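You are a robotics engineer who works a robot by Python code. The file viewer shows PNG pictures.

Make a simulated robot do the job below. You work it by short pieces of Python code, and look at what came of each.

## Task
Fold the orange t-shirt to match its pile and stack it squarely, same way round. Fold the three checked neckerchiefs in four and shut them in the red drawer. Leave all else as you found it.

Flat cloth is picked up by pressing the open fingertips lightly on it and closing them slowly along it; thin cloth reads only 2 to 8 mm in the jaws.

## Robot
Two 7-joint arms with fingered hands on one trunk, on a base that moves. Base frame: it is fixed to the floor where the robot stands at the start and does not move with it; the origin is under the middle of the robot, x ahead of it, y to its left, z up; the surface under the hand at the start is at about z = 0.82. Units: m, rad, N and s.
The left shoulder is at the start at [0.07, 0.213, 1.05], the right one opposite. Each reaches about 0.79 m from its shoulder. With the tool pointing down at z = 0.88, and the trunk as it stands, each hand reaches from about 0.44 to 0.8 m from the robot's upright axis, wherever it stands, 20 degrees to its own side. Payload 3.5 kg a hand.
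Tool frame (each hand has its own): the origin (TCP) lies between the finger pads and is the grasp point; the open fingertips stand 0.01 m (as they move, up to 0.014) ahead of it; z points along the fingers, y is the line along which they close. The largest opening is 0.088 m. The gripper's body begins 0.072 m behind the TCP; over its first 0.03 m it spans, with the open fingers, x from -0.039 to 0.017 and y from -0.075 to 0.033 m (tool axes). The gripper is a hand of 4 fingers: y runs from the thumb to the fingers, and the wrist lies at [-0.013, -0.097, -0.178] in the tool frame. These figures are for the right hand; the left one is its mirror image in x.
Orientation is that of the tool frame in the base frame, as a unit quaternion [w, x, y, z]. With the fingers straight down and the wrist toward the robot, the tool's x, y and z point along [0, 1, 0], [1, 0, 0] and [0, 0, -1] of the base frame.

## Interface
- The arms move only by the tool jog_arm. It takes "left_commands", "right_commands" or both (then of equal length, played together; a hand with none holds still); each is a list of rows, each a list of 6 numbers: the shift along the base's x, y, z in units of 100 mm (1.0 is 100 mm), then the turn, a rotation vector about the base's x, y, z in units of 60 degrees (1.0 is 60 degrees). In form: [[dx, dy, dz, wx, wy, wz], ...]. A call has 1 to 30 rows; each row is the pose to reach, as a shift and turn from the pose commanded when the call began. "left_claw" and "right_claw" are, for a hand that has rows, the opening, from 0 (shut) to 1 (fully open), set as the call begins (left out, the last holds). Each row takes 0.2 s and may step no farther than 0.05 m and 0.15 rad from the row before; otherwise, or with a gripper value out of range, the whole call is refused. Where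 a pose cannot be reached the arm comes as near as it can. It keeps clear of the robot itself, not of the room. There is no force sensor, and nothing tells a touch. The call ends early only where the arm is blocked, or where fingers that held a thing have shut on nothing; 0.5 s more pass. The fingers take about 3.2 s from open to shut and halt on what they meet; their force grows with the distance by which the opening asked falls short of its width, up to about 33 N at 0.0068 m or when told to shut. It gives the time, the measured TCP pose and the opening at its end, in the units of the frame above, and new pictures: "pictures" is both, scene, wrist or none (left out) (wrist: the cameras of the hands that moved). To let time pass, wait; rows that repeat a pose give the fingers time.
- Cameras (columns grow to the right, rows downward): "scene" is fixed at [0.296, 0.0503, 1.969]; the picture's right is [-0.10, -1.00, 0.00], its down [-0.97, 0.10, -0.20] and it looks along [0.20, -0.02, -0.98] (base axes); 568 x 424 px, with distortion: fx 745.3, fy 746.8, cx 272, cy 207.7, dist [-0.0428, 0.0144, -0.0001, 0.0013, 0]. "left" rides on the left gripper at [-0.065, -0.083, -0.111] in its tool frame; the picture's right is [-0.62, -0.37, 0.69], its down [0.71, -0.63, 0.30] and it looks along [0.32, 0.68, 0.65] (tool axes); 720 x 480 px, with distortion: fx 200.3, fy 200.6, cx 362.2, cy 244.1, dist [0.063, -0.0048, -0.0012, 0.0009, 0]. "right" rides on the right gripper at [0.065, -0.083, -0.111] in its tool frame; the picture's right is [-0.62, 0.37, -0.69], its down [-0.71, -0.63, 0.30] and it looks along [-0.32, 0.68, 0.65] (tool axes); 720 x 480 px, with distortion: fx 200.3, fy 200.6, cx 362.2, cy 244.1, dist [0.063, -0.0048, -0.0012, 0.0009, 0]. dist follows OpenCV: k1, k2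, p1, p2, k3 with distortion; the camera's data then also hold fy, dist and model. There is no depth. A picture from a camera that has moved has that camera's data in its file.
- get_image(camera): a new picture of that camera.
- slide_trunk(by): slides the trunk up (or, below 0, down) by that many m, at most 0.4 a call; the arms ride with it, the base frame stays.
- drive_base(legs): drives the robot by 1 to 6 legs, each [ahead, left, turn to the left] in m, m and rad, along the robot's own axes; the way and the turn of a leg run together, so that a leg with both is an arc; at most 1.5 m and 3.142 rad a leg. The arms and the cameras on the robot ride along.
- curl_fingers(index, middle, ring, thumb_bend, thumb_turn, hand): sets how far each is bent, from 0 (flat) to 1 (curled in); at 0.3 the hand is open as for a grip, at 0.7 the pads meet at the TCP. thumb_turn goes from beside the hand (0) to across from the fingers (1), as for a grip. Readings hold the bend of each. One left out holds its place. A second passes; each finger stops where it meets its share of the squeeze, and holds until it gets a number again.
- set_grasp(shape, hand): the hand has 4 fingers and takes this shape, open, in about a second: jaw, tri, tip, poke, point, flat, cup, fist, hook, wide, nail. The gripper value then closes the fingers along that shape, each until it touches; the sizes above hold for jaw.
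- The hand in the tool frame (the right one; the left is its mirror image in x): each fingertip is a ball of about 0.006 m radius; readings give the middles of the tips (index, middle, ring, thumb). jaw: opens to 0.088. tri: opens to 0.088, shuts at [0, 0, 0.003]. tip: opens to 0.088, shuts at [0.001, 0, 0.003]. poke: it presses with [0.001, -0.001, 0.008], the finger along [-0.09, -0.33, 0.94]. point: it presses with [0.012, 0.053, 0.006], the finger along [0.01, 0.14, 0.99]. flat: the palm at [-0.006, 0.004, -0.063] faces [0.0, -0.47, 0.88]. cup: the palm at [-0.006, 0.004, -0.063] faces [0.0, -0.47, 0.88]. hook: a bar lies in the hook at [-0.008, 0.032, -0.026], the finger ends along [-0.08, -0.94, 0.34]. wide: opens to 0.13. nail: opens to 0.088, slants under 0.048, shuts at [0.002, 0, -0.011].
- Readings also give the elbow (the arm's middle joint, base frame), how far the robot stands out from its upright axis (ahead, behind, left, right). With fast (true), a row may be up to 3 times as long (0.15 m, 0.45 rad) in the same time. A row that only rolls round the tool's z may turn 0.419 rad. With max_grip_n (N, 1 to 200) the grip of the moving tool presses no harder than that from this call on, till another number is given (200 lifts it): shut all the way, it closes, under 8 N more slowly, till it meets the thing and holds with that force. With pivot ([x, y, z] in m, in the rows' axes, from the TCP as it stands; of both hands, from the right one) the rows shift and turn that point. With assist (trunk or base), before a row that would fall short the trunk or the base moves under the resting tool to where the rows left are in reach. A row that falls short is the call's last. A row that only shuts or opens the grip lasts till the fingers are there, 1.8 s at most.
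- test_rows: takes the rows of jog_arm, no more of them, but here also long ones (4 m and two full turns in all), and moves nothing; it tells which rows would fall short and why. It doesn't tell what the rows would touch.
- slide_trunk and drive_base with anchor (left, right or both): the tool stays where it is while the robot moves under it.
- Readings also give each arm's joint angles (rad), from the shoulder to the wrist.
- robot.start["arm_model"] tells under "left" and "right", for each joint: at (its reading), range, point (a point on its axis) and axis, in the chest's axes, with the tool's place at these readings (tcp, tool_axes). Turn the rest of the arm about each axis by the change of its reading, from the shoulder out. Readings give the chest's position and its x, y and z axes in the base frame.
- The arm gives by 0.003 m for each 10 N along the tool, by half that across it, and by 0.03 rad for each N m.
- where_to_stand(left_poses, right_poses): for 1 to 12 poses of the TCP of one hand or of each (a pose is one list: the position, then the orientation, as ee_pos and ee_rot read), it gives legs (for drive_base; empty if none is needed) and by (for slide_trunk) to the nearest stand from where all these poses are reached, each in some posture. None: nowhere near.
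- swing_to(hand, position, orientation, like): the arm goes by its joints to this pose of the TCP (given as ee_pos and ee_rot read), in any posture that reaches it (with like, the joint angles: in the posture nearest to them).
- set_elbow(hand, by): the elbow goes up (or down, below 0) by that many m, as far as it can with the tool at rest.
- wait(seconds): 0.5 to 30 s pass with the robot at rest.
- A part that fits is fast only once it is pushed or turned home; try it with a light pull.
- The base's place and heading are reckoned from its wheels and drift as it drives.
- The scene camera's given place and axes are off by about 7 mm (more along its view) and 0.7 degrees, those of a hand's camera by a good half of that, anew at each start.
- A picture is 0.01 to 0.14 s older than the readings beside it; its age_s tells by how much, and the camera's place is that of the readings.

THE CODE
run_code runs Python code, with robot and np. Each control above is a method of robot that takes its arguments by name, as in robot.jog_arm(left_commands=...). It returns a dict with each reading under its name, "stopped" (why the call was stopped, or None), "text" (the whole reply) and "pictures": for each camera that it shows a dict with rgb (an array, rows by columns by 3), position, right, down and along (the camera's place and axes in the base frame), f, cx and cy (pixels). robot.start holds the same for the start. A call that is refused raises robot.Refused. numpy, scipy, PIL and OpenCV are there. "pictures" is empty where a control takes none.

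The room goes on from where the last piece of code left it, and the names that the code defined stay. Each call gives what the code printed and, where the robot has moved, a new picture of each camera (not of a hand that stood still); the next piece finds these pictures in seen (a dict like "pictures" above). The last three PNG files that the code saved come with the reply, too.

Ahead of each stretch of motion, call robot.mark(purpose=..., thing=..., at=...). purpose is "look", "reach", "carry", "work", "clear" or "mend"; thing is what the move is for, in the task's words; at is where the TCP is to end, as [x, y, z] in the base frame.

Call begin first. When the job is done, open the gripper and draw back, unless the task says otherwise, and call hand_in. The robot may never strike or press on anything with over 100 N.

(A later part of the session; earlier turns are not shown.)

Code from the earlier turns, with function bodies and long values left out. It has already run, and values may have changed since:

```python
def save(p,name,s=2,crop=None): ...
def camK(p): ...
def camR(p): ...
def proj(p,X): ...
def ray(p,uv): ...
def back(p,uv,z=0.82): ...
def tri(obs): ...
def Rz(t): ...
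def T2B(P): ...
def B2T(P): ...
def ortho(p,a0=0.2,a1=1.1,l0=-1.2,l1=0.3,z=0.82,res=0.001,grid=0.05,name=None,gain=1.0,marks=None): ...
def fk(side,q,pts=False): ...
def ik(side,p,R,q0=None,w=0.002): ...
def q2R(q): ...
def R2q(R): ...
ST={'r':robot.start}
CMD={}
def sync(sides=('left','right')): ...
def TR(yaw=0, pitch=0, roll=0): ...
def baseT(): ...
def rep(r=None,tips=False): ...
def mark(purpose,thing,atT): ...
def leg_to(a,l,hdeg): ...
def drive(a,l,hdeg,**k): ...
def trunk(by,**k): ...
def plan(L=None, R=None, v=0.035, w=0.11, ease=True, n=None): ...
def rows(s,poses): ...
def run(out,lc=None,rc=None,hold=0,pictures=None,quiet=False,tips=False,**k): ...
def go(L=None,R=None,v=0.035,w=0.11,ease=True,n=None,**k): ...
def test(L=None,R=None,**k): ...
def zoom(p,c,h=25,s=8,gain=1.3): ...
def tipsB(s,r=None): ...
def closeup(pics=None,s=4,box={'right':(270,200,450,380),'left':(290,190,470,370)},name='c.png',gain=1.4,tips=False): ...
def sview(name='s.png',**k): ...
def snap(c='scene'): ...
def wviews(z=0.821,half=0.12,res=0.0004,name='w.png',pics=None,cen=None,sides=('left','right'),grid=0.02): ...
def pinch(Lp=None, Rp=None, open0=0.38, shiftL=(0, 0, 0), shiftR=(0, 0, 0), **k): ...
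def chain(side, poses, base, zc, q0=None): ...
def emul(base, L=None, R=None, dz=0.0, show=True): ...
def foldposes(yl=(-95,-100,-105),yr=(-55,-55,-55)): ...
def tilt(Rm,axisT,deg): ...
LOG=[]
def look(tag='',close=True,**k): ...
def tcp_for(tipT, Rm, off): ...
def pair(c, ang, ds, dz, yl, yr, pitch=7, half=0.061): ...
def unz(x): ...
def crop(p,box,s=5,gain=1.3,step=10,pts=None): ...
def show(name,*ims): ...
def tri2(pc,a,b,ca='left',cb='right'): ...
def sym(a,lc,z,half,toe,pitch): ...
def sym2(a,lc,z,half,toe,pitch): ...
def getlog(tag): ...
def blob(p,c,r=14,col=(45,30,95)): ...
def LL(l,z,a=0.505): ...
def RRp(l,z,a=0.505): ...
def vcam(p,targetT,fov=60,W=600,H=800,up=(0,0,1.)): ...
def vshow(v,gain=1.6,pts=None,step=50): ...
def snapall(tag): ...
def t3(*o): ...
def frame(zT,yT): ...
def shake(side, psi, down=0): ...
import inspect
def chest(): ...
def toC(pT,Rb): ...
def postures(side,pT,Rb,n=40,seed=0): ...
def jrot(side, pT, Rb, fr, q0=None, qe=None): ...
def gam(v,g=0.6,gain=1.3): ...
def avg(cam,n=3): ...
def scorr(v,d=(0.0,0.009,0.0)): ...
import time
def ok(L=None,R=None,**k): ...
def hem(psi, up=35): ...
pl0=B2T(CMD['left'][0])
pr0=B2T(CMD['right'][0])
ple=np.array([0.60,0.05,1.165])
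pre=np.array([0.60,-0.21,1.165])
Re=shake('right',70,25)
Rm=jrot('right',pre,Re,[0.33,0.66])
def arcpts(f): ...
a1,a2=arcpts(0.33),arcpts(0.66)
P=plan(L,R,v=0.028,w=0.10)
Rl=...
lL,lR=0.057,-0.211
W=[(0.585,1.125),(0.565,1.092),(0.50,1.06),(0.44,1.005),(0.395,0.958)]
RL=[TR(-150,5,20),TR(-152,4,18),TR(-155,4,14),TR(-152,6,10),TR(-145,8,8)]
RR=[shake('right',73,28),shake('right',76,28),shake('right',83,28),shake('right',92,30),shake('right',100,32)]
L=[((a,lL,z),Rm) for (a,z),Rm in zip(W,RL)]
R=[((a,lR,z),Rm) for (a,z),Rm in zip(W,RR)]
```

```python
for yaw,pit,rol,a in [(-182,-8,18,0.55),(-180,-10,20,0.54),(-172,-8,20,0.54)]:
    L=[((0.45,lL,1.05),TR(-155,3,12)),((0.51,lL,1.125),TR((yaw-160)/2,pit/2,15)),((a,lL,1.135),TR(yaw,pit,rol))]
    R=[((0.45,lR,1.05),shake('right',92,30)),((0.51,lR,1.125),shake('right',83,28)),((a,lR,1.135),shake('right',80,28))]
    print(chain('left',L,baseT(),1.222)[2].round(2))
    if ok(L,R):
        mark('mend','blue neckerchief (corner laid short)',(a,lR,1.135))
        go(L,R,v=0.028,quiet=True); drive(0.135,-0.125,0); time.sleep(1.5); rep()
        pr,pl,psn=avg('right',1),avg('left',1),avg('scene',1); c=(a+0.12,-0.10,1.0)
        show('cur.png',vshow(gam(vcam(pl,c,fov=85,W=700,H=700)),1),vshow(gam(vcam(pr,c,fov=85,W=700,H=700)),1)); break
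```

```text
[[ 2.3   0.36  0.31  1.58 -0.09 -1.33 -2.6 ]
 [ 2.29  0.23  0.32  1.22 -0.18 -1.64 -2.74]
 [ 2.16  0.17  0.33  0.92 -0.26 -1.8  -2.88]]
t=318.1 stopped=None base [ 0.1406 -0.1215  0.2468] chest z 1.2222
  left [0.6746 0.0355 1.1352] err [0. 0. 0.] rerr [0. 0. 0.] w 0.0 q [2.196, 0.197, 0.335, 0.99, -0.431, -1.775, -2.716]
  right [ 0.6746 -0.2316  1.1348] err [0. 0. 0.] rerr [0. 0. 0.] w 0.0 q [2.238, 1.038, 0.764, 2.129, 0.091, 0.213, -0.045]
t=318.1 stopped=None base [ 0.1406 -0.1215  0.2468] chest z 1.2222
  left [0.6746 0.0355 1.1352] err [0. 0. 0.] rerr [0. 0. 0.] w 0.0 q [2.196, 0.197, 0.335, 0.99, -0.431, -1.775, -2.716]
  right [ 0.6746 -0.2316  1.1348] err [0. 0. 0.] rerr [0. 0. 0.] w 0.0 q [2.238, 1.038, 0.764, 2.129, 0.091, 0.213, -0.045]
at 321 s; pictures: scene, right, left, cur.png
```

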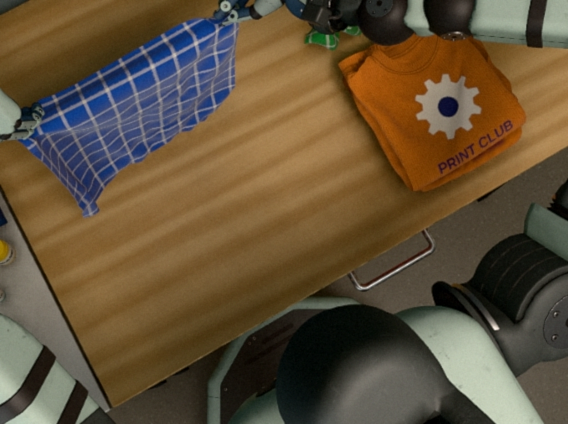

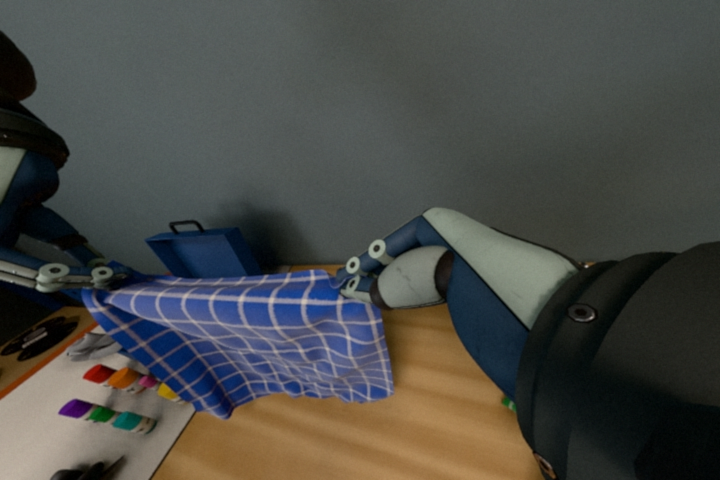

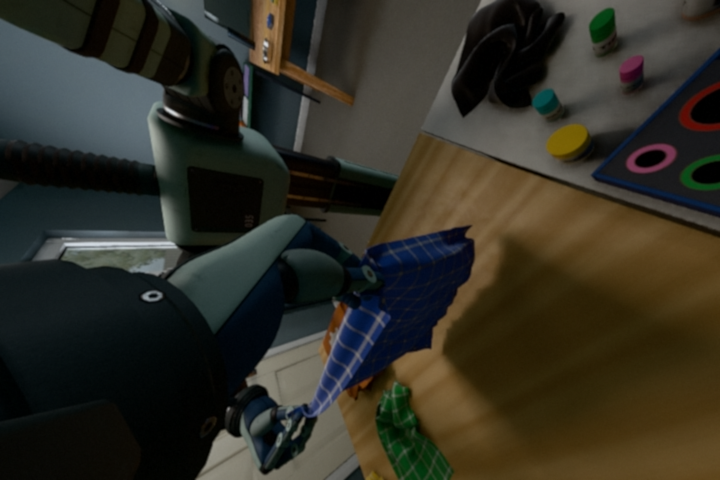

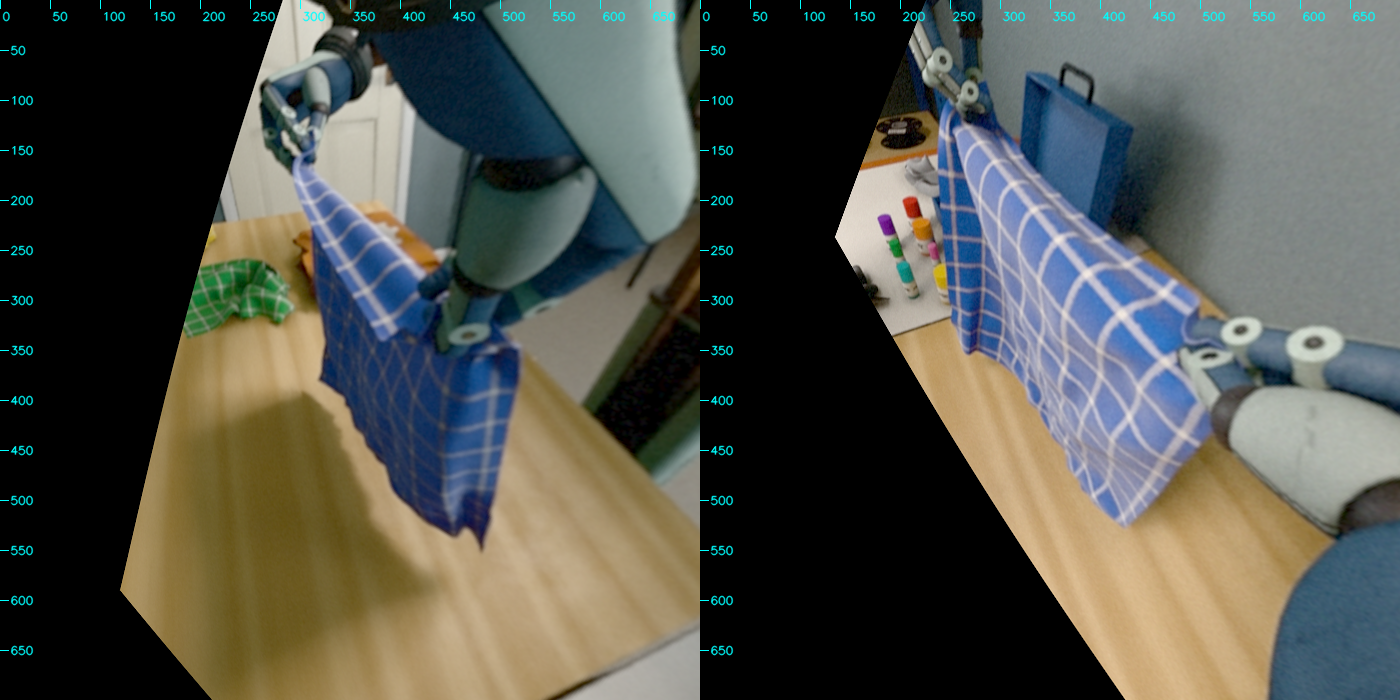

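```python
lL,lR=0.04,-0.228
W=[(0.69,1.112),(0.675,1.085),(0.60,1.062),(0.51,1.018),(0.425,0.957)]
RL=[TR(-176,-6,20),TR(-172,-4,18),TR(-165,0,14),TR(-155,4,10),TR(-145,8,6)]
RR=[shake('right',80,28),shake('right',82,28),shake('right',90,28),shake('right',102,30),shake('right',115,32)]
L=[((a,lL,z),Rm) for (a,z),Rm in zip(W,RL)]; R=[((a,lR,z),Rm) for (a,z),Rm in zip(W,RR)]
print(chain('left',L,baseT(),1.222)[2].round(2)); print(chain('right',R,baseT(),1.222)[2].round(2))
def tv(p,a0=0.33,a1=0.72,l0=0.16,l1=-0.36,z=0.823,name='o.png',marks=None,gain=1.5,res=0.0005):
    return ortho(scorr(p),a0,a1,l0,l1,z,res,0.05,name,gain,marks)
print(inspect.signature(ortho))
if ok(L,R):
    mark('work','blue neckerchief',(0.425,lR,0.957))
    go(L,R,v=0.022,hold=2); time.sleep(1)
    pr,pl,psn=avg('right',1),avg('left',1),avg('scene',2); c=(0.52,-0.09,0.86)
    LOG.append(('blue half laid',dict(right=pr,left=pl,scene=psn),ST['r']))
    show('cur.png',vshow(gam(vcam(pl,c,fov=85,W=700,H=700)),1),vshow(gam(vcam(pr,c,fov=85,W=700,H=700)),1))
    sview(p=scorr(psn))
```

```text
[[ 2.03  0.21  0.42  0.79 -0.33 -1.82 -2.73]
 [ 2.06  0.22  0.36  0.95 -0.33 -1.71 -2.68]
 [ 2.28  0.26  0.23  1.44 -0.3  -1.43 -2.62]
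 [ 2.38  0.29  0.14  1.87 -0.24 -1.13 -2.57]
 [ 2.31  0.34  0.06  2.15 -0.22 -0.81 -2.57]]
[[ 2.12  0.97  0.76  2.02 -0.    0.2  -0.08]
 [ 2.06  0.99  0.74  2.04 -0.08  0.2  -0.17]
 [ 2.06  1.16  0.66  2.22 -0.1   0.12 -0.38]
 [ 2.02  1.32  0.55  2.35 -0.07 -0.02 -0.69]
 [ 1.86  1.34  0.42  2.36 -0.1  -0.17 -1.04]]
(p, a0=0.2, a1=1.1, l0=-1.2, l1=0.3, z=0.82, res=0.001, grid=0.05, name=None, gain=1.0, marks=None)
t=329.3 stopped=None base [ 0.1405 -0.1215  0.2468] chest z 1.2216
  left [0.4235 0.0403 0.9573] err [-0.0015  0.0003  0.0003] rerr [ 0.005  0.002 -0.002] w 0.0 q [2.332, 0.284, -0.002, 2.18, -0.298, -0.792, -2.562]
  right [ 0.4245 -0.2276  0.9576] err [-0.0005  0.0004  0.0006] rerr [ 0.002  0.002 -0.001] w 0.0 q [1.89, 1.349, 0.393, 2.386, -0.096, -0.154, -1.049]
at 333 s; pictures: scene, right, left, cur.png, s.png
```

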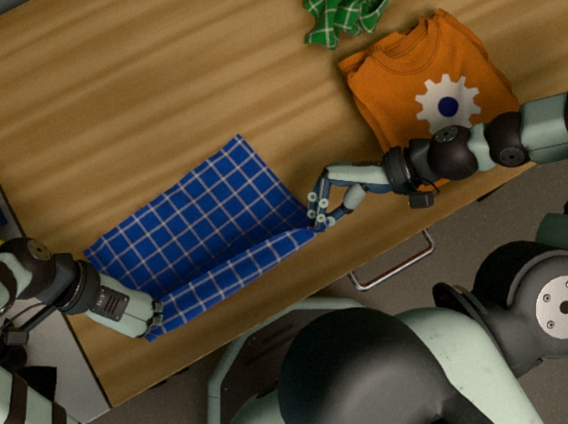

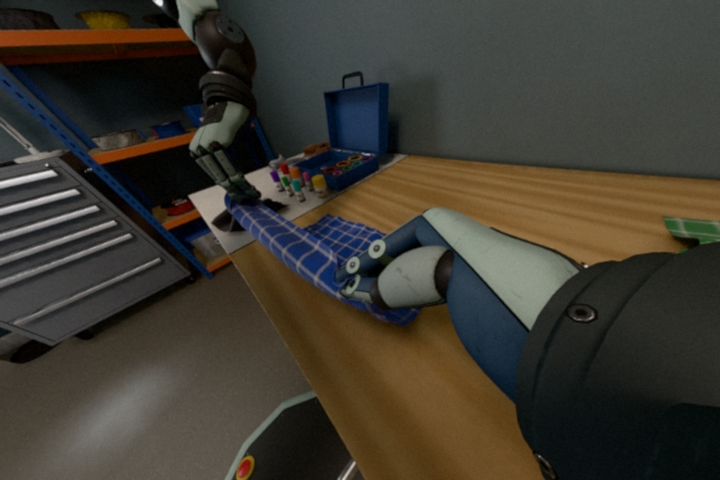

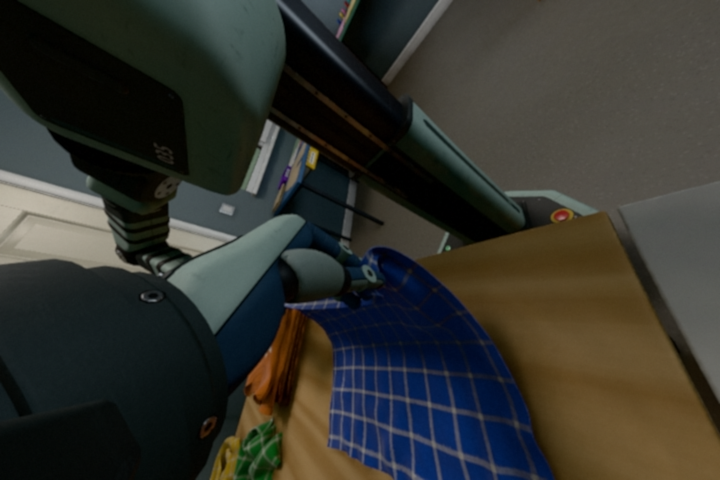

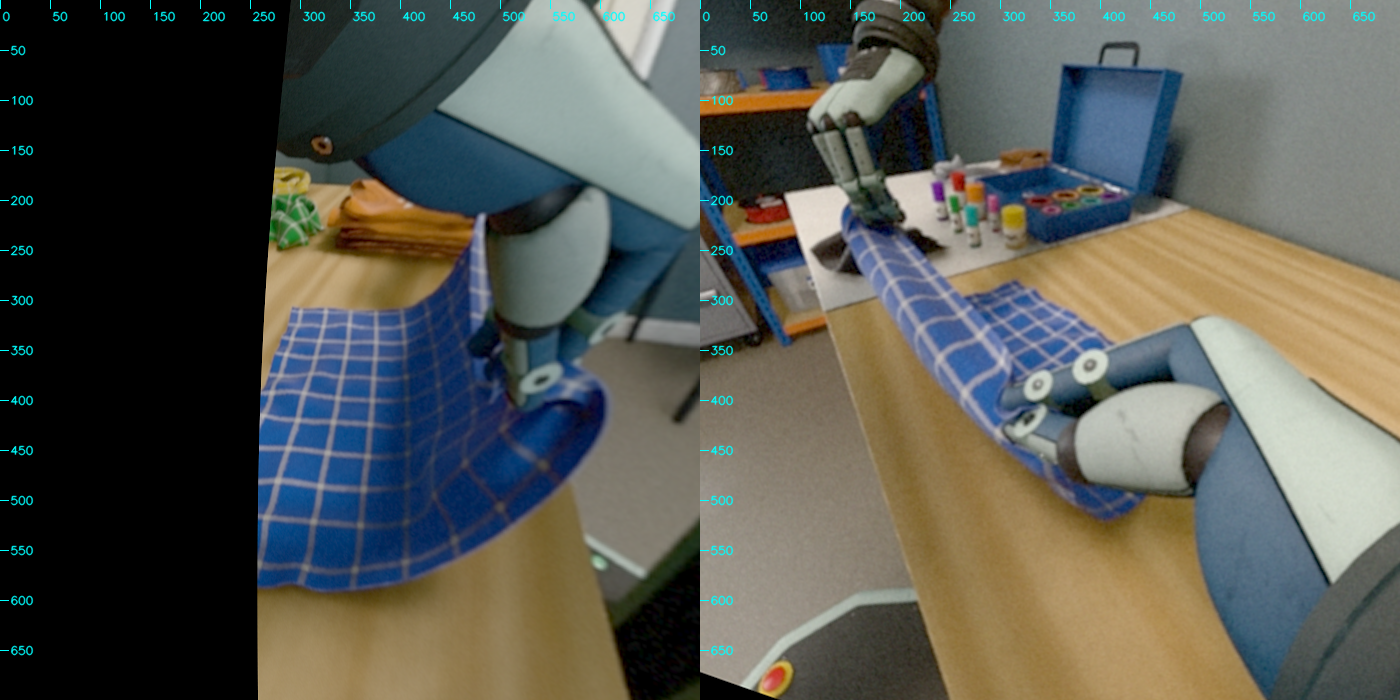

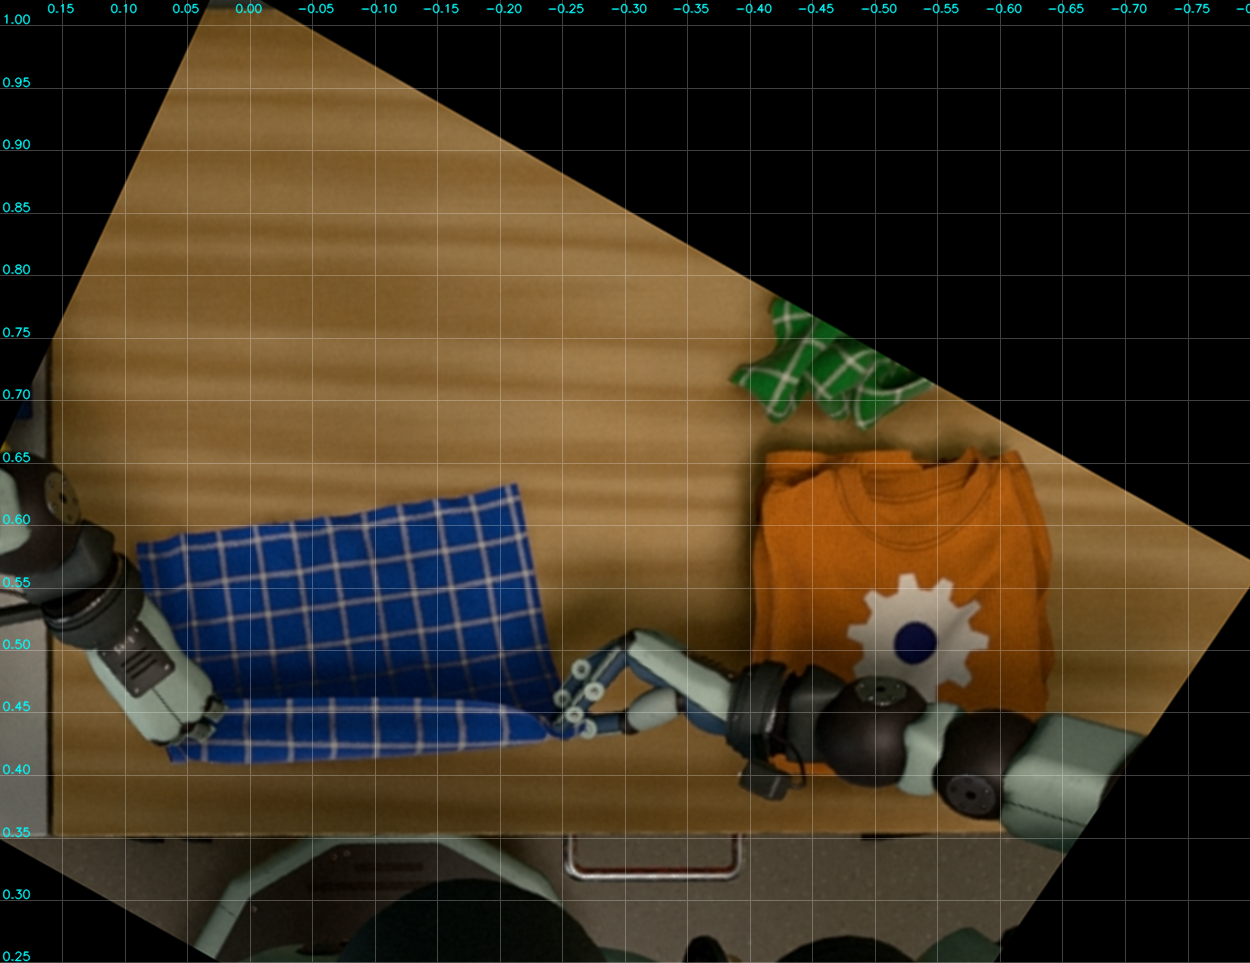

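```python
def O(p,name=None,a0=0.35,a1=0.70,l0=-0.30,l1=0.16,z=0.823,res=0.0006,gain=1.6,marks=None):
    return ortho(p,a0,a1,l0,l1,z,res,0.05,name,gain,marks)
cl=np.array([0.586,0.090,0]); cr=np.array([0.633,-0.213,0]); u=(cl-cr)/np.linalg.norm(cl-cr); n=np.array([u[1],-u[0],0])
tl=cl-0.024*u-0.018*n; tr=cr+0.018*u-0.024*n
arc=[(-0.135,0.128),(-0.085,0.108),(-0.038,0.07),(-0.008,0.038),(0,0.024)]
RL=[TR(-132,10,6),TR(-120,12,8),TR(-108,14,10),TR(-98,15,10),TR(-95,15,10)]
RR=[shake('right',112,35),shake('right',108,40),shake('right',104,46),shake('right',100,50),shake('right',99,52)]
L=[(tl+n*d+[0,0,0.819+h-(0.004 if h<0.04 else 0)],Rm) for (d,h),Rm in zip(arc,RL)]; R=[(tr+n*d+[0,0,0.821+h],Rm) for (d,h),Rm in zip(arc,RR)]
L[0][0][:]=(L[0][0]*2+B2T(CMD['left'][0])*0)/2
print([x[0].round(3) for x in L],[x[0].round(3) for x in R])
print(chain('left',L,baseT(),1.222)[2].round(2)); print(chain('right',R,baseT(),1.222)[2].round(2))
if ok(L,R):
    mark('work','blue neckerchief (first fold)',R[-1][0])
    go(L,R,v=0.018,hold=1,tips=True); time.sleep(0.5)
    pr,pl,psn=avg('right',1),avg('left',1),avg('scene',2)
    O(scorr(psn),'o.png',res=0.0004)
    show('cur.png',vshow(gam(vcam(pl,tl+[0,0,0.83],fov=70,W=700,H=700)),1),vshow(gam(vcam(pr,tr+[0,0,0.83],fov=70,W=700,H=700)),1))
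```

```text
[array([0.438, 0.043, 0.947]), array([0.488, 0.05 , 0.927]), array([0.534, 0.058, 0.889]), array([0.564, 0.062, 0.853]), array([0.572, 0.064, 0.839])] [array([ 0.473, -0.22 ,  0.949]), array([ 0.523, -0.212,  0.929]), array([ 0.569, -0.205,  0.891]), array([ 0.599, -0.2  ,  0.859]), array([ 0.607, -0.199,  0.845])]
[[ 2.27  0.42 -0.01  2.12 -0.33 -0.75 -2.43]
 [ 2.16  0.55  0.04  1.96 -0.38 -0.72 -2.31]
 [ 1.97  0.65  0.13  1.79 -0.44 -0.65 -2.21]
 [ 1.8   0.69  0.23  1.66 -0.48 -0.56 -2.12]
 [ 1.74  0.69  0.26  1.61 -0.49 -0.53 -2.1 ]]
[[ 1.81  1.17  0.5   2.27 -0.19 -0.08 -0.92]
 [ 1.74  1.02  0.58  2.15 -0.23  0.04 -0.84]
 [ 1.65  0.86  0.64  2.   -0.24  0.16 -0.78]
 [ 1.57  0.75  0.68  1.88 -0.24  0.25 -0.73]
 [ 1.54  0.71  0.69  1.83 -0.23  0.28 -0.72]]
t=341.1 stopped=None base [ 0.1405 -0.1215  0.2468] chest z 1.2216
  left [0.5709 0.0642 0.8392] err [-0.001   0.0007  0.0002] rerr [-0.004 -0.    -0.001] w 0.0 q [1.768, 0.695, 0.22, 1.649, -0.522, -0.511, -2.107]
     bend [0.64, 0.73, 0.72, 0.32, 1.0] tipsT [[0.5695, 0.0559, 0.8363], [0.5805, 0.0667, 0.8392], [0.5937, 0.064, 0.8414], [0.5669, 0.0624, 0.8357]]
  right [ 0.6058 -0.1977  0.8455] err [-0.0008  0.0012  0.0005] rerr [-0.002 -0.001 -0.001] w 0.0 q [1.564, 0.705, 0.651, 1.866, -0.26, 0.314, -0.723]
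     bend [0.71, 0.7, 0.72, 0.7, 1.0] tipsT [[0.6041, -0.1934, 0.8467], [0.6098, -0.2006, 0.8358], [0.6071, -0.2161, 0.8313], [0.5992, -0.1993, 0.8414]]
at 344 s; pictures: scene, right, left, o.png, cur.png
```

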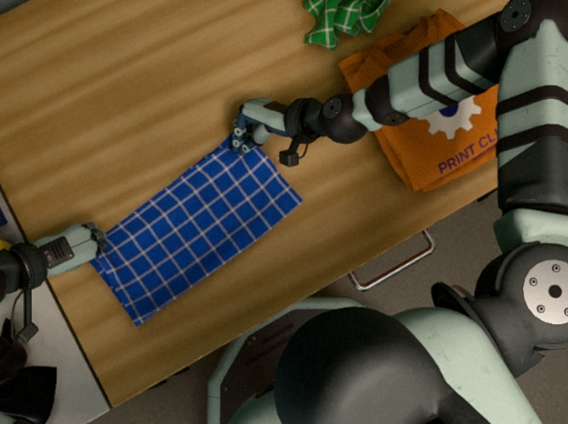

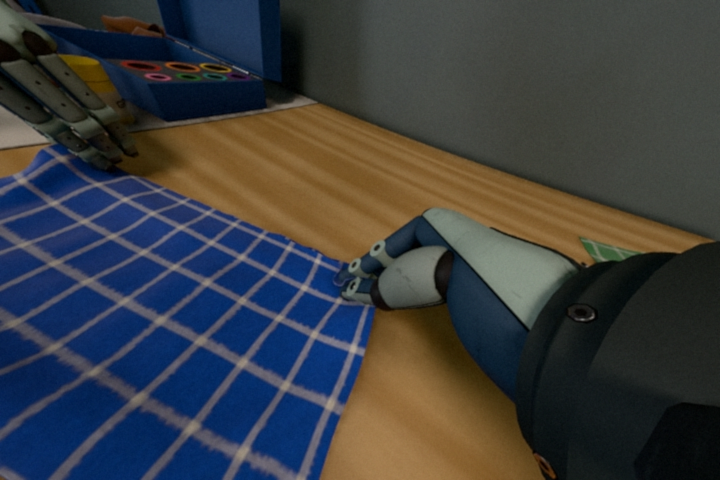

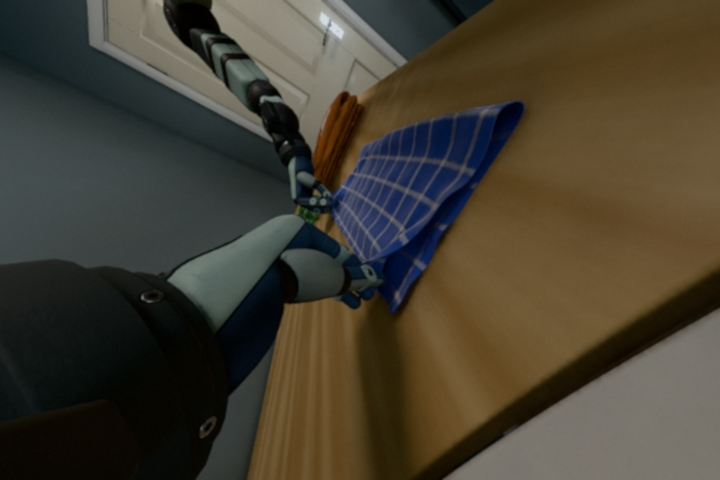

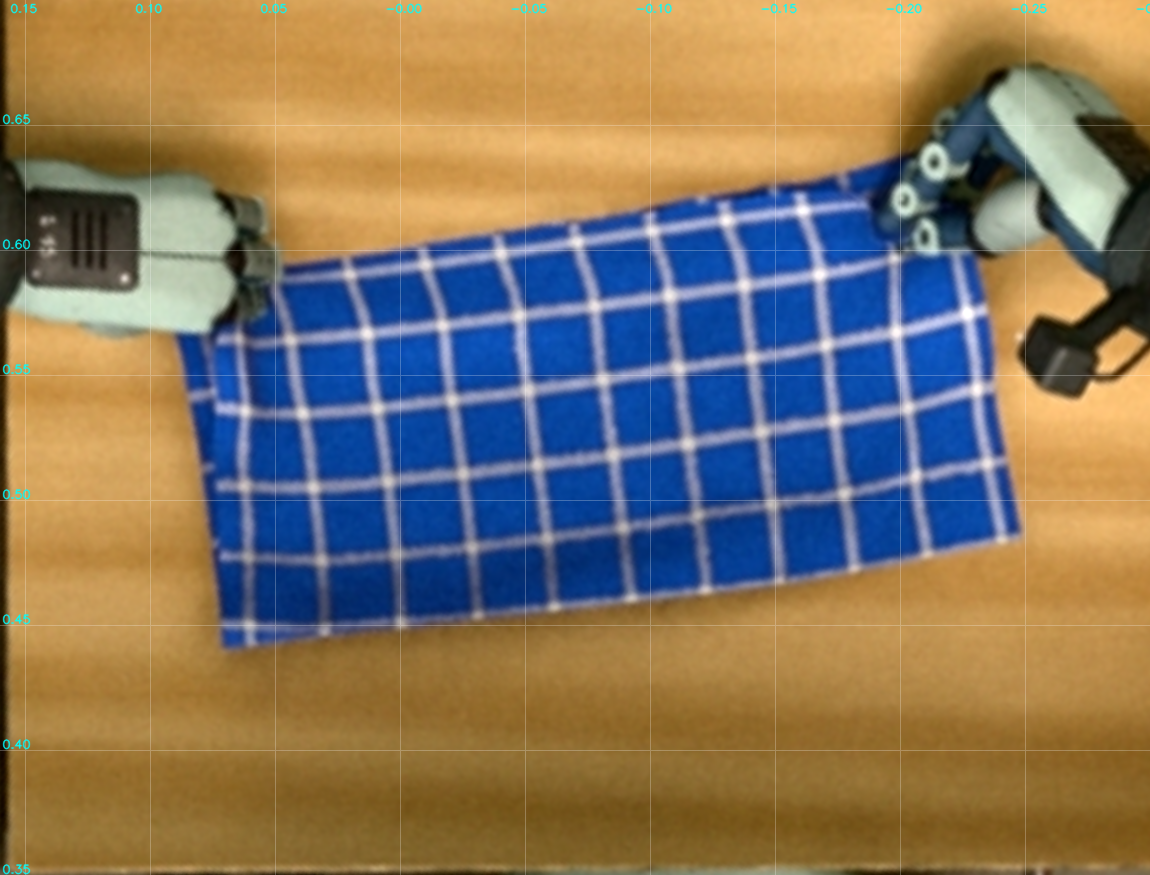

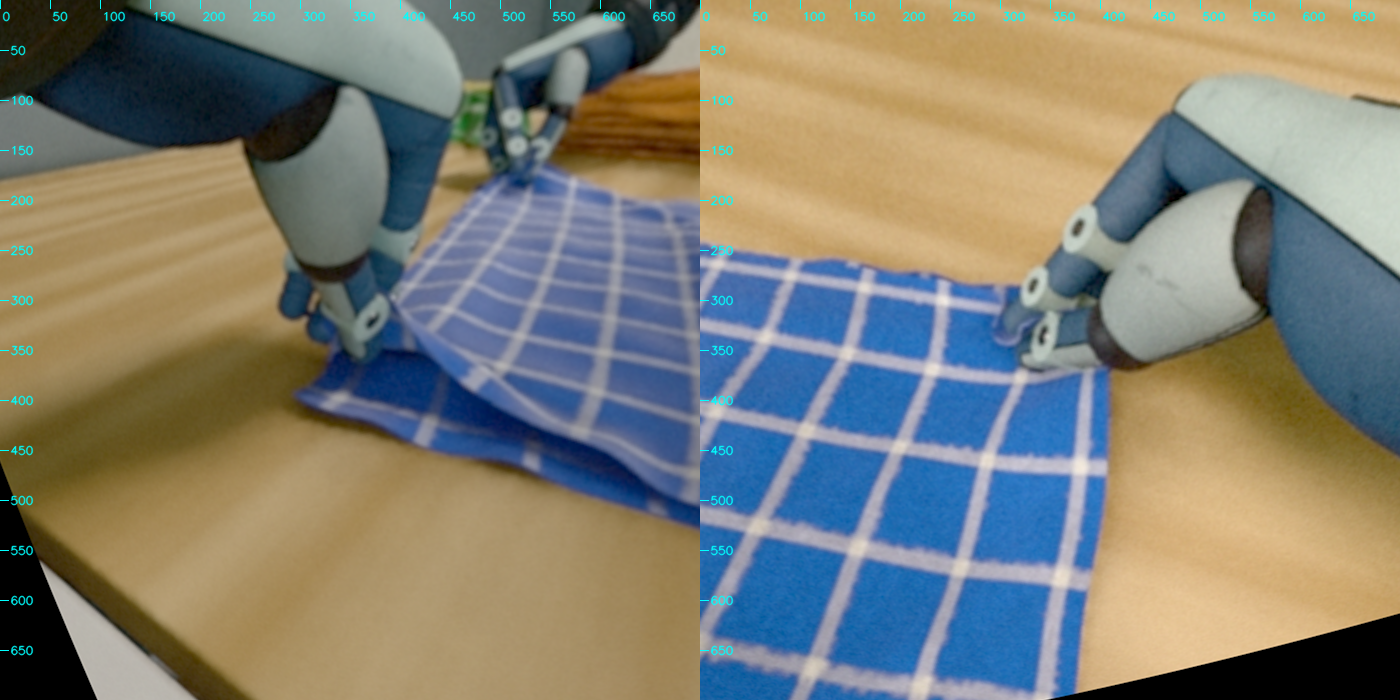

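```python
pL=B2T(CMD['left'][0]); pR=B2T(CMD['right'][0])
mark('clear','blue neckerchief',pR+[0,0,0.04])
go([(pL+[0,0.001,0.002],None)],[(pR+[0.001,0,0.001],None)],n=4,lc=0.3,rc=0.33,quiet=True)
M=np.array([0.5615,-0.2315,0]); u2=np.array([-0.14,0.99,0]); n2=np.array([0.99,0.14,0]); G=M+0.028*u2-0.003*n2
Re=TR(98,1); pe=G+[0,0,0.875]
Rm=jrot('right',pe,Re,[0.15,0.6])
R=[(pR+[0.004,-0.008,0.032],Rm[0]),((0.585,-0.212,0.895),Rm[1]),(pe,Re)]
L=[(pL+[0.002,0.008,0.035],None),((0.55,0.11,0.95),TR(-80,12,5)),((0.53,0.15,1.0),TR(-65,10,0))]
if ok(L,R):
    mark('reach','blue neckerchief short edge',pe)
    go(L,R,v=0.028,hold=1,tips=True); time.sleep(0.5)
    pr,pl,psn=avg('right',1),avg('left',1),avg('scene',2)
    O(scorr(psn),'o.png',res=0.0004,marks=None)
    show('cur.png',O(pr,None,0.44,0.68,-0.30,-0.10,res=0.0004))
```

```text
right qe [ 1.91  0.42  0.47  1.82 -0.05 -0.35 -1.86]
t=350.8 stopped=None base [ 0.1405 -0.1215  0.2468] chest z 1.2219
  left [0.5298 0.1511 1.    ] err [-0.0002  0.0011 -0.    ] rerr [ 0.001  0.004 -0.002] w 0.0279 q [2.786, 0.89, -0.337, 2.14, -0.197, -0.469, -1.752]
     bend [0.58, 0.58, 0.58, 0.56, 1.0] tipsT [[0.5334, 0.1311, 0.9997], [0.5461, 0.1374, 1.0008], [0.5577, 0.1432, 1.0035], [0.5215, 0.1696, 0.9947]]
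  right [ 0.5536 -0.2032  0.8756] err [-0.001   0.001   0.0006] rerr [0.001 0.001 0.002] w 0.0294 q [1.943, 0.382, 0.401, 1.833, -0.133, -0.342, -1.827]
     bend [0.56, 0.57, 0.57, 0.57, 1.0] tipsT [[0.5459, -0.1833, 0.872], [0.5608, -0.1826, 0.8723], [0.5738, -0.1792, 0.8768], [0.5565, -0.2248, 0.8719]]
at 351 s; pictures: scene, right, left, o.png, cur.png
```

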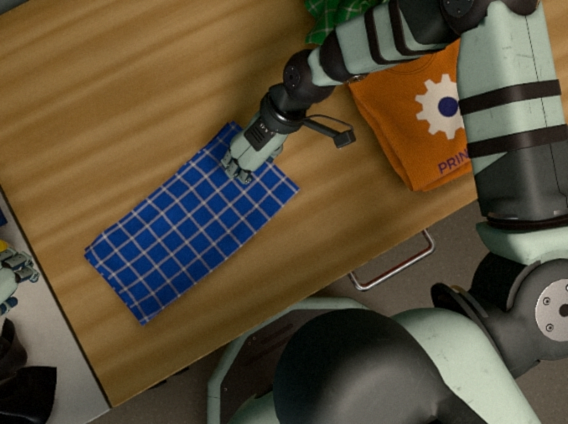

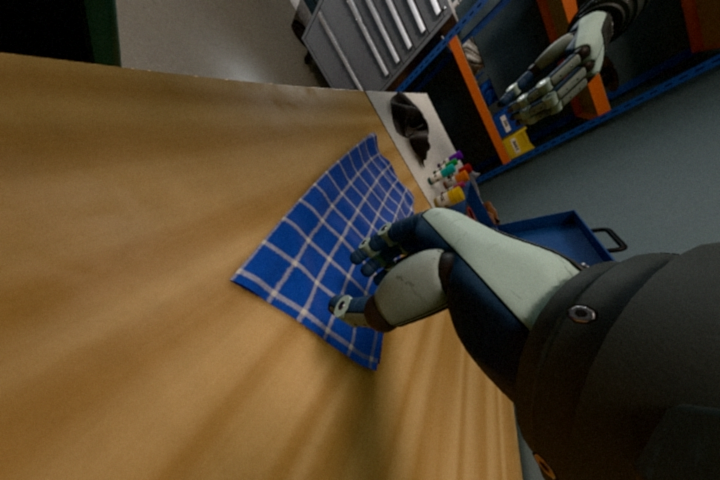

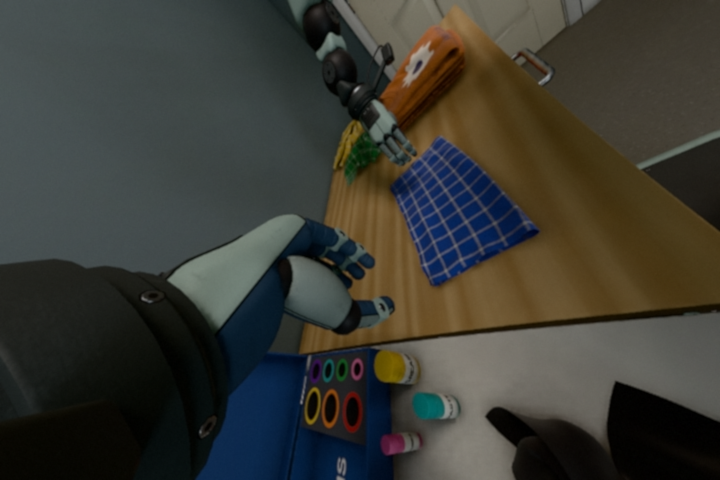

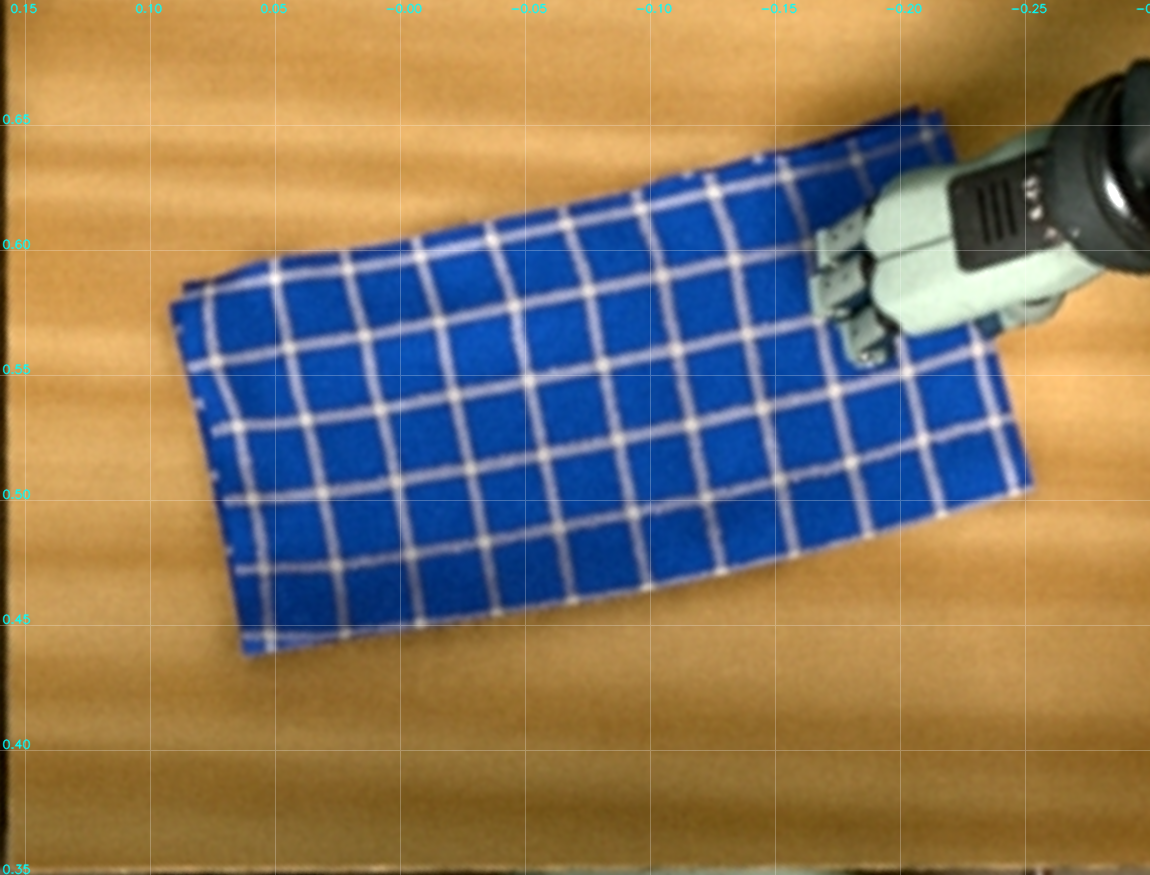

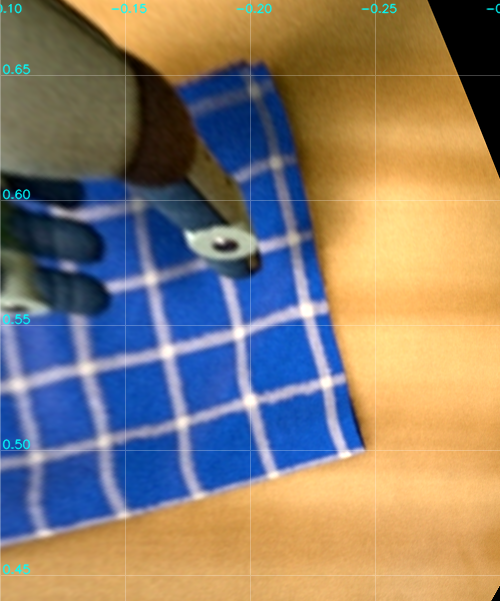

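```python
M=np.array([0.5775,-0.2265,0]); n2=np.array([0.97,0.244,0]); u2=np.array([-0.244,0.97,0]); G=M+0.029*u2-0.003*n2
mark('reach','blue neckerchief short edge',G+[0,0,0.833])
go(None,[(G+[0,-0.001,0.848],TR(104,1)),(G+[0,-0.001,0.8315],TR(104,0.5))],v=0.014,hold=1,tips=True)
pinch(None,True,0.33,shiftR=(0,0,-0.0015),max_grip_n=12,tips=True)
mark('work','blue neckerchief (second fold)',G+0.03*u2+[0,0,0.885])
go(None,[(G+0.022*u2+[0,0,0.885],TR(104,-4))],v=0.016,hold=1)
pr,pl,psn=avg('right',1),avg('left',1),avg('scene',1)
show('cur.png',vshow(gam(vcam(pr,G+[0,0,0.86],fov=80,W=700,H=700)),1),vshow(gam(vcam(pl,G+[0,0.03,0.85],fov=30,W=700,H=700)),1))
```

```text
t=352.2 stopped=None base [ 0.1405 -0.1216  0.2468] chest z 1.222
  left [0.5292 0.1511 1.0002] err [-0.0008  0.0011  0.0002] rerr [ 0.001  0.002 -0.002] w 0.0279 q [2.786, 0.89, -0.337, 2.14, -0.199, -0.469, -1.754]
     bend [0.58, 0.58, 0.58, 0.56, 1.0] tipsT [[0.5327, 0.1311, 0.9999], [0.5454, 0.1374, 1.001], [0.5571, 0.1432, 1.0038], [0.5208, 0.1696, 0.9949]]
  right [ 0.5667 -0.198   0.8349] err [-0.0008  0.0021  0.0034] rerr [ 0.002  0.001 -0.002] w 0.0296 q [1.803, 0.297, 0.398, 1.642, -0.166, -0.431, -1.894]
     bend [0.56, 0.57, 0.57, 0.56, 1.0] tipsT [[0.5571, -0.179, 0.8311], [0.5718, -0.1768, 0.8314], [0.5844, -0.1721, 0.8359], [0.5722, -0.2191, 0.833]]
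t=355.2 stopped=None base [ 0.1405 -0.1216  0.2468] chest z 1.2219
  left [0.5296 0.1515 1.    ] err [-0.0004  0.0015 -0.    ] rerr [ 0.001  0.004 -0.002] w 0.0279 q [2.782, 0.89, -0.333, 2.136, -0.197, -0.469, -1.752]
     bend [0.58, 0.58, 0.58, 0.56, 1.0] tipsT [[0.5331, 0.1314, 0.9997], [0.5458, 0.1378, 1.0008], [0.5575, 0.1436, 1.0035], [0.5212, 0.1699, 0.9947]]
  right [ 0.5679 -0.1978  0.835 ] err [0.0004 0.0023 0.005 ] rerr [ 0.003 -0.003 -0.002] w 0.0 q [1.801, 0.297, 0.4, 1.637, -0.169, -0.433, -1.895]
     bend [0.7, 0.71, 0.72, 0.67, 1.0] tipsT [[0.5611, -0.1979, 0.8324], [0.5763, -0.1948, 0.8319], [0.5898, -0.1932, 0.8355], [0.5695, -0.2075, 0.8326]]
t=357.3 stopped=None base [ 0.1405 -0.1215  0.2468] chest z 1.2226
  left [0.5293 0.1512 1.0001] err [-0.0007  0.0012  0.0001] rerr [ 0.001  0.004 -0.002] w 0.0279 q [2.786, 0.89, -0.339, 2.142, -0.199, -0.468, -1.756]
  right [ 0.5617 -0.1767  0.8853] err [-0.0005  0.0011  0.0003] rerr [ 0.004  0.004 -0.   ] w 0.0 q [1.969, 0.246, 0.456, 1.775, -0.054, -0.393, -1.791]
at 357 s; pictures: scene, right, cur.png
```

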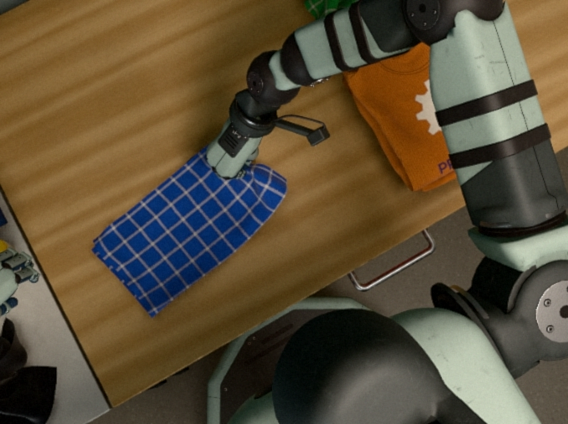

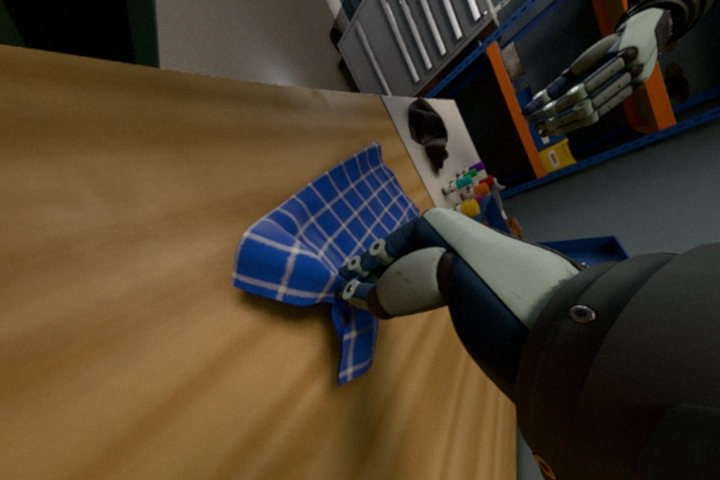

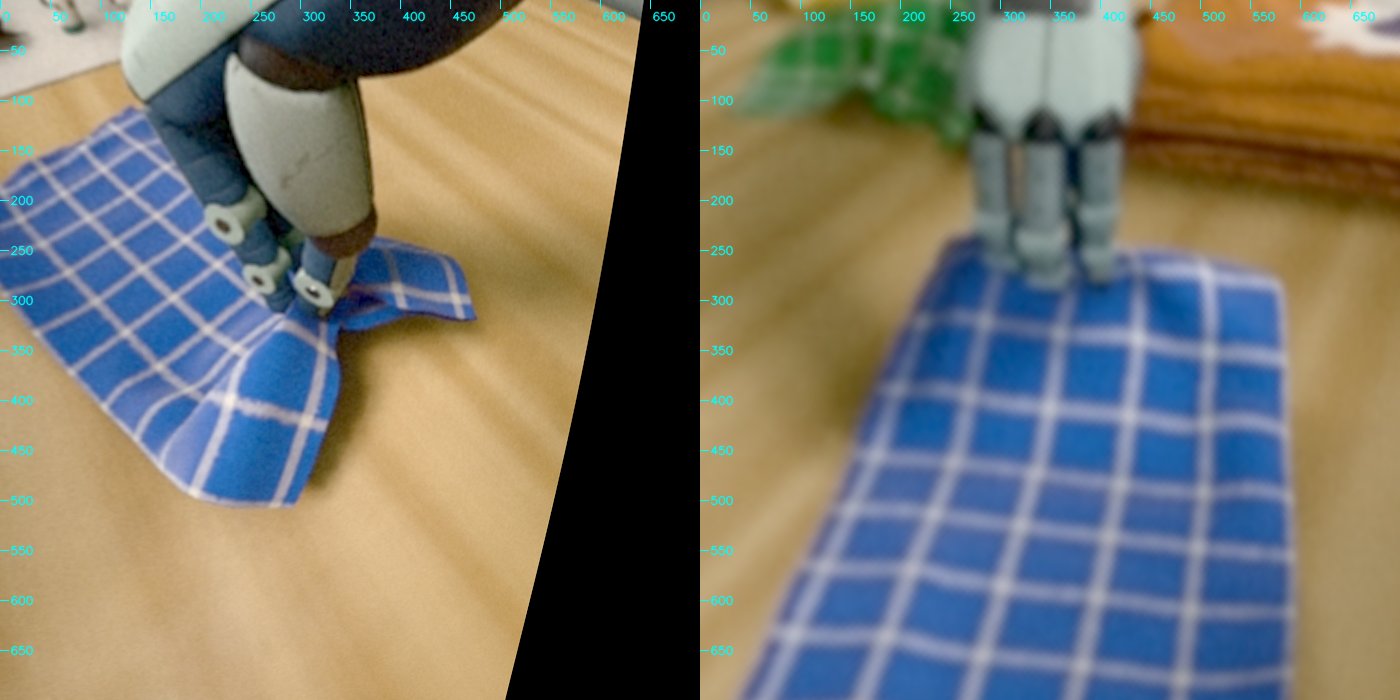

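```python
psn=avg('scene',2); tp=B2T(tipsB('right'))
show('cur.png',O(psn,None,0.40,0.68,-0.28,0.14,res=0.0005),O(pl,None,0.40,0.68,-0.12,0.14,res=0.0005))
```

```text
at 357 s; pictures: cur.png
```

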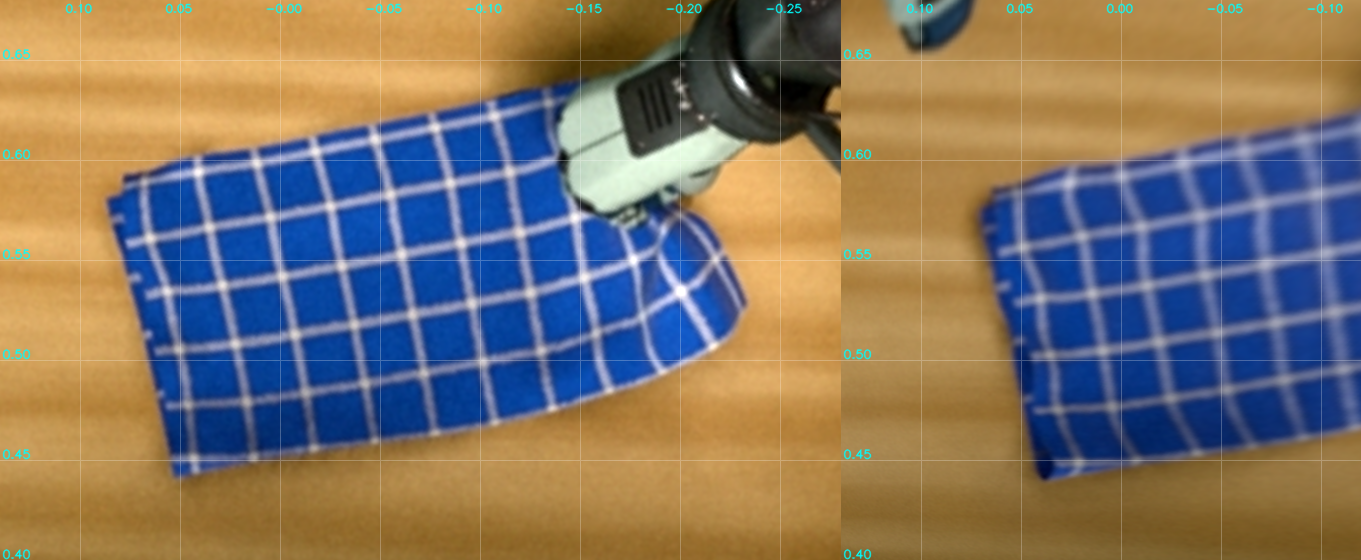

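```python
Ml=np.array([0.513,0.062,0]); u2=np.array([-0.20,0.98,0]); n2=np.array([0.98,0.20,0]); C=Ml-0.16*u2-0.002*n2
arc=[(-0.05,0.094,-12),(0.0,0.10,-24),(0.045,0.08,-35),(0.08,0.052,-44),(0.097,0.033,-48)]
R=[(C+u2*d+[0,0,0.82+h],TR(102,p)) for d,h,p in arc]
L=[((0.52,0.175,1.02),None),((0.51,0.21,1.05),None),((0.50,0.24,1.07),None),((0.495,0.255,1.08),None),((0.495,0.26,1.08),None)]
print(chain('right',R,baseT(),1.222)[2].round(2))
if ok(L,R):
    mark('work','blue neckerchief (second fold)',R[-1][0])
    go(L,R,v=0.016,hold=1,tips=True); time.sleep(0.5)
    pr,pl,psn=avg('right',1),avg('left',1),avg('scene',1); c=(0.53,-0.02,0.84)
    show('cur.png',vshow(gam(vcam(pr,c,fov=80,W=700,H=700)),1),vshow(gam(vcam(pl,c,fov=35,W=700,H=700)),1)); O(psn,'o.png',0.40,0.68,-0.2,0.14,res=0.0005)
```

```text
[[ 2.07  0.1   0.54  1.81  0.08 -0.35 -1.6 ]
 [ 2.11 -0.17  0.64  1.71  0.26 -0.39 -1.4 ]
 [ 1.97 -0.38  0.8   1.46  0.63 -0.46 -1.42]
 [ 1.43 -0.38  1.41  1.03  1.45  0.1  -1.93]
 [ 1.34 -0.38  1.45  1.02  1.45  0.23 -1.95]]
right hand would fall short: row 8, 9 (row 8: joint 2, 5 at its end (1 is at the shoulder); short by 0.03 m and 0.087 rad; no clear posture reaches the last pose from here; it does with the base 0.071 m ahead and 0.071 to the left; it does with the tool turned by [0.209, 0.157, 0.0] rad about the base axes; with assist the robot
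at 357 s; pictures: scene
```

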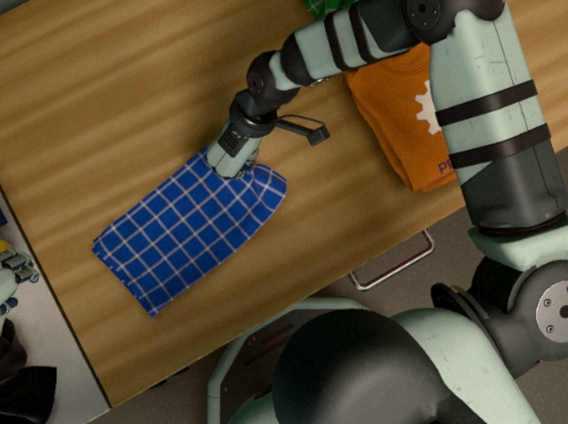

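```python
for pm,rol in [(-42,-8),(-38,-8),(-34,-5),(-30,0)]:
    arc=[(-0.05,0.094,0.3),(0.0,0.10,0.58),(0.045,0.08,0.82),(0.078,0.05,0.96),(0.093,0.03,1)]
    R=[(C+u2*d+[0,0,0.82+h],TR(102,pm*p,rol*p)) for d,h,p in arc]
    print(pm,chain('right',R,baseT(),1.222)[2][-1].round(2))
    if ok(L,R):
        mark('work','blue neckerchief (second fold)',R[-1][0])
        go(L,R,v=0.016,hold=1,tips=True); time.sleep(0.5)
        pr,pl,psn=avg('right',1),avg('left',1),avg('scene',1); c=(0.53,-0.02,0.84)
        show('cur.png',vshow(gam(vcam(pr,c,fov=80,W=700,H=700)),1),vshow(gam(vcam(pl,c,fov=35,W=700,H=700)),1)); O(psn,'o.png',0.40,0.68,-0.2,0.14,res=0.0005); break
```

```text
-42 [ 1.29 -0.38  1.5   1.04  1.45  0.37 -2.03]
right hand would fall short: row 8, 9 (row 8: joint 2 at its end (1 is at the shoulder); short by 0.008 m and 0.017 rad; no clear posture reaches the last pose from here; it does with the base -0.071 m ahead and 0.071 to the left; it does with the tool turned by [0.052, 0.227, -0.105] rad about the base axes; with assist the rob
-38 [ 1.27 -0.38  1.54  1.    1.45  0.38 -2.07]
t=363.8 stopped=None base [ 0.1405 -0.1215  0.2468] chest z 1.2215
  left [0.4946 0.2612 1.0803] err [-0.0004  0.0012  0.0003] rerr [-0.001  0.004 -0.004] w 0.0279 q [2.773, 0.552, -0.937, 1.901, -1.061, -0.817, -1.457]
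     bend [0.58, 0.58, 0.58, 0.56, 1.0] tipsT [[0.4981, 0.2412, 1.08], [0.5108, 0.2475, 1.0811], [0.5225, 0.2533, 1.0838], [0.4863, 0.2797, 1.075]]
  right [ 0.5246 -0.0029  0.8503] err [0.0002 0.0012 0.0003] rerr [ 0.005 -0.     0.003] w 0.0 q [1.398, -0.398, 1.356, 1.094, 1.34, 0.187, -1.937]
     bend [0.7, 0.71, 0.72, 0.67, 1.0] tipsT [[0.5188, -0.0051, 0.8466], [0.5337, -0.0014, 0.8484], [0.5459, 0.0033, 0.8536], [0.5269, -0.0111, 0.8539]]
at 364 s; pictures: scene, right, left, cur.png, o.png
```

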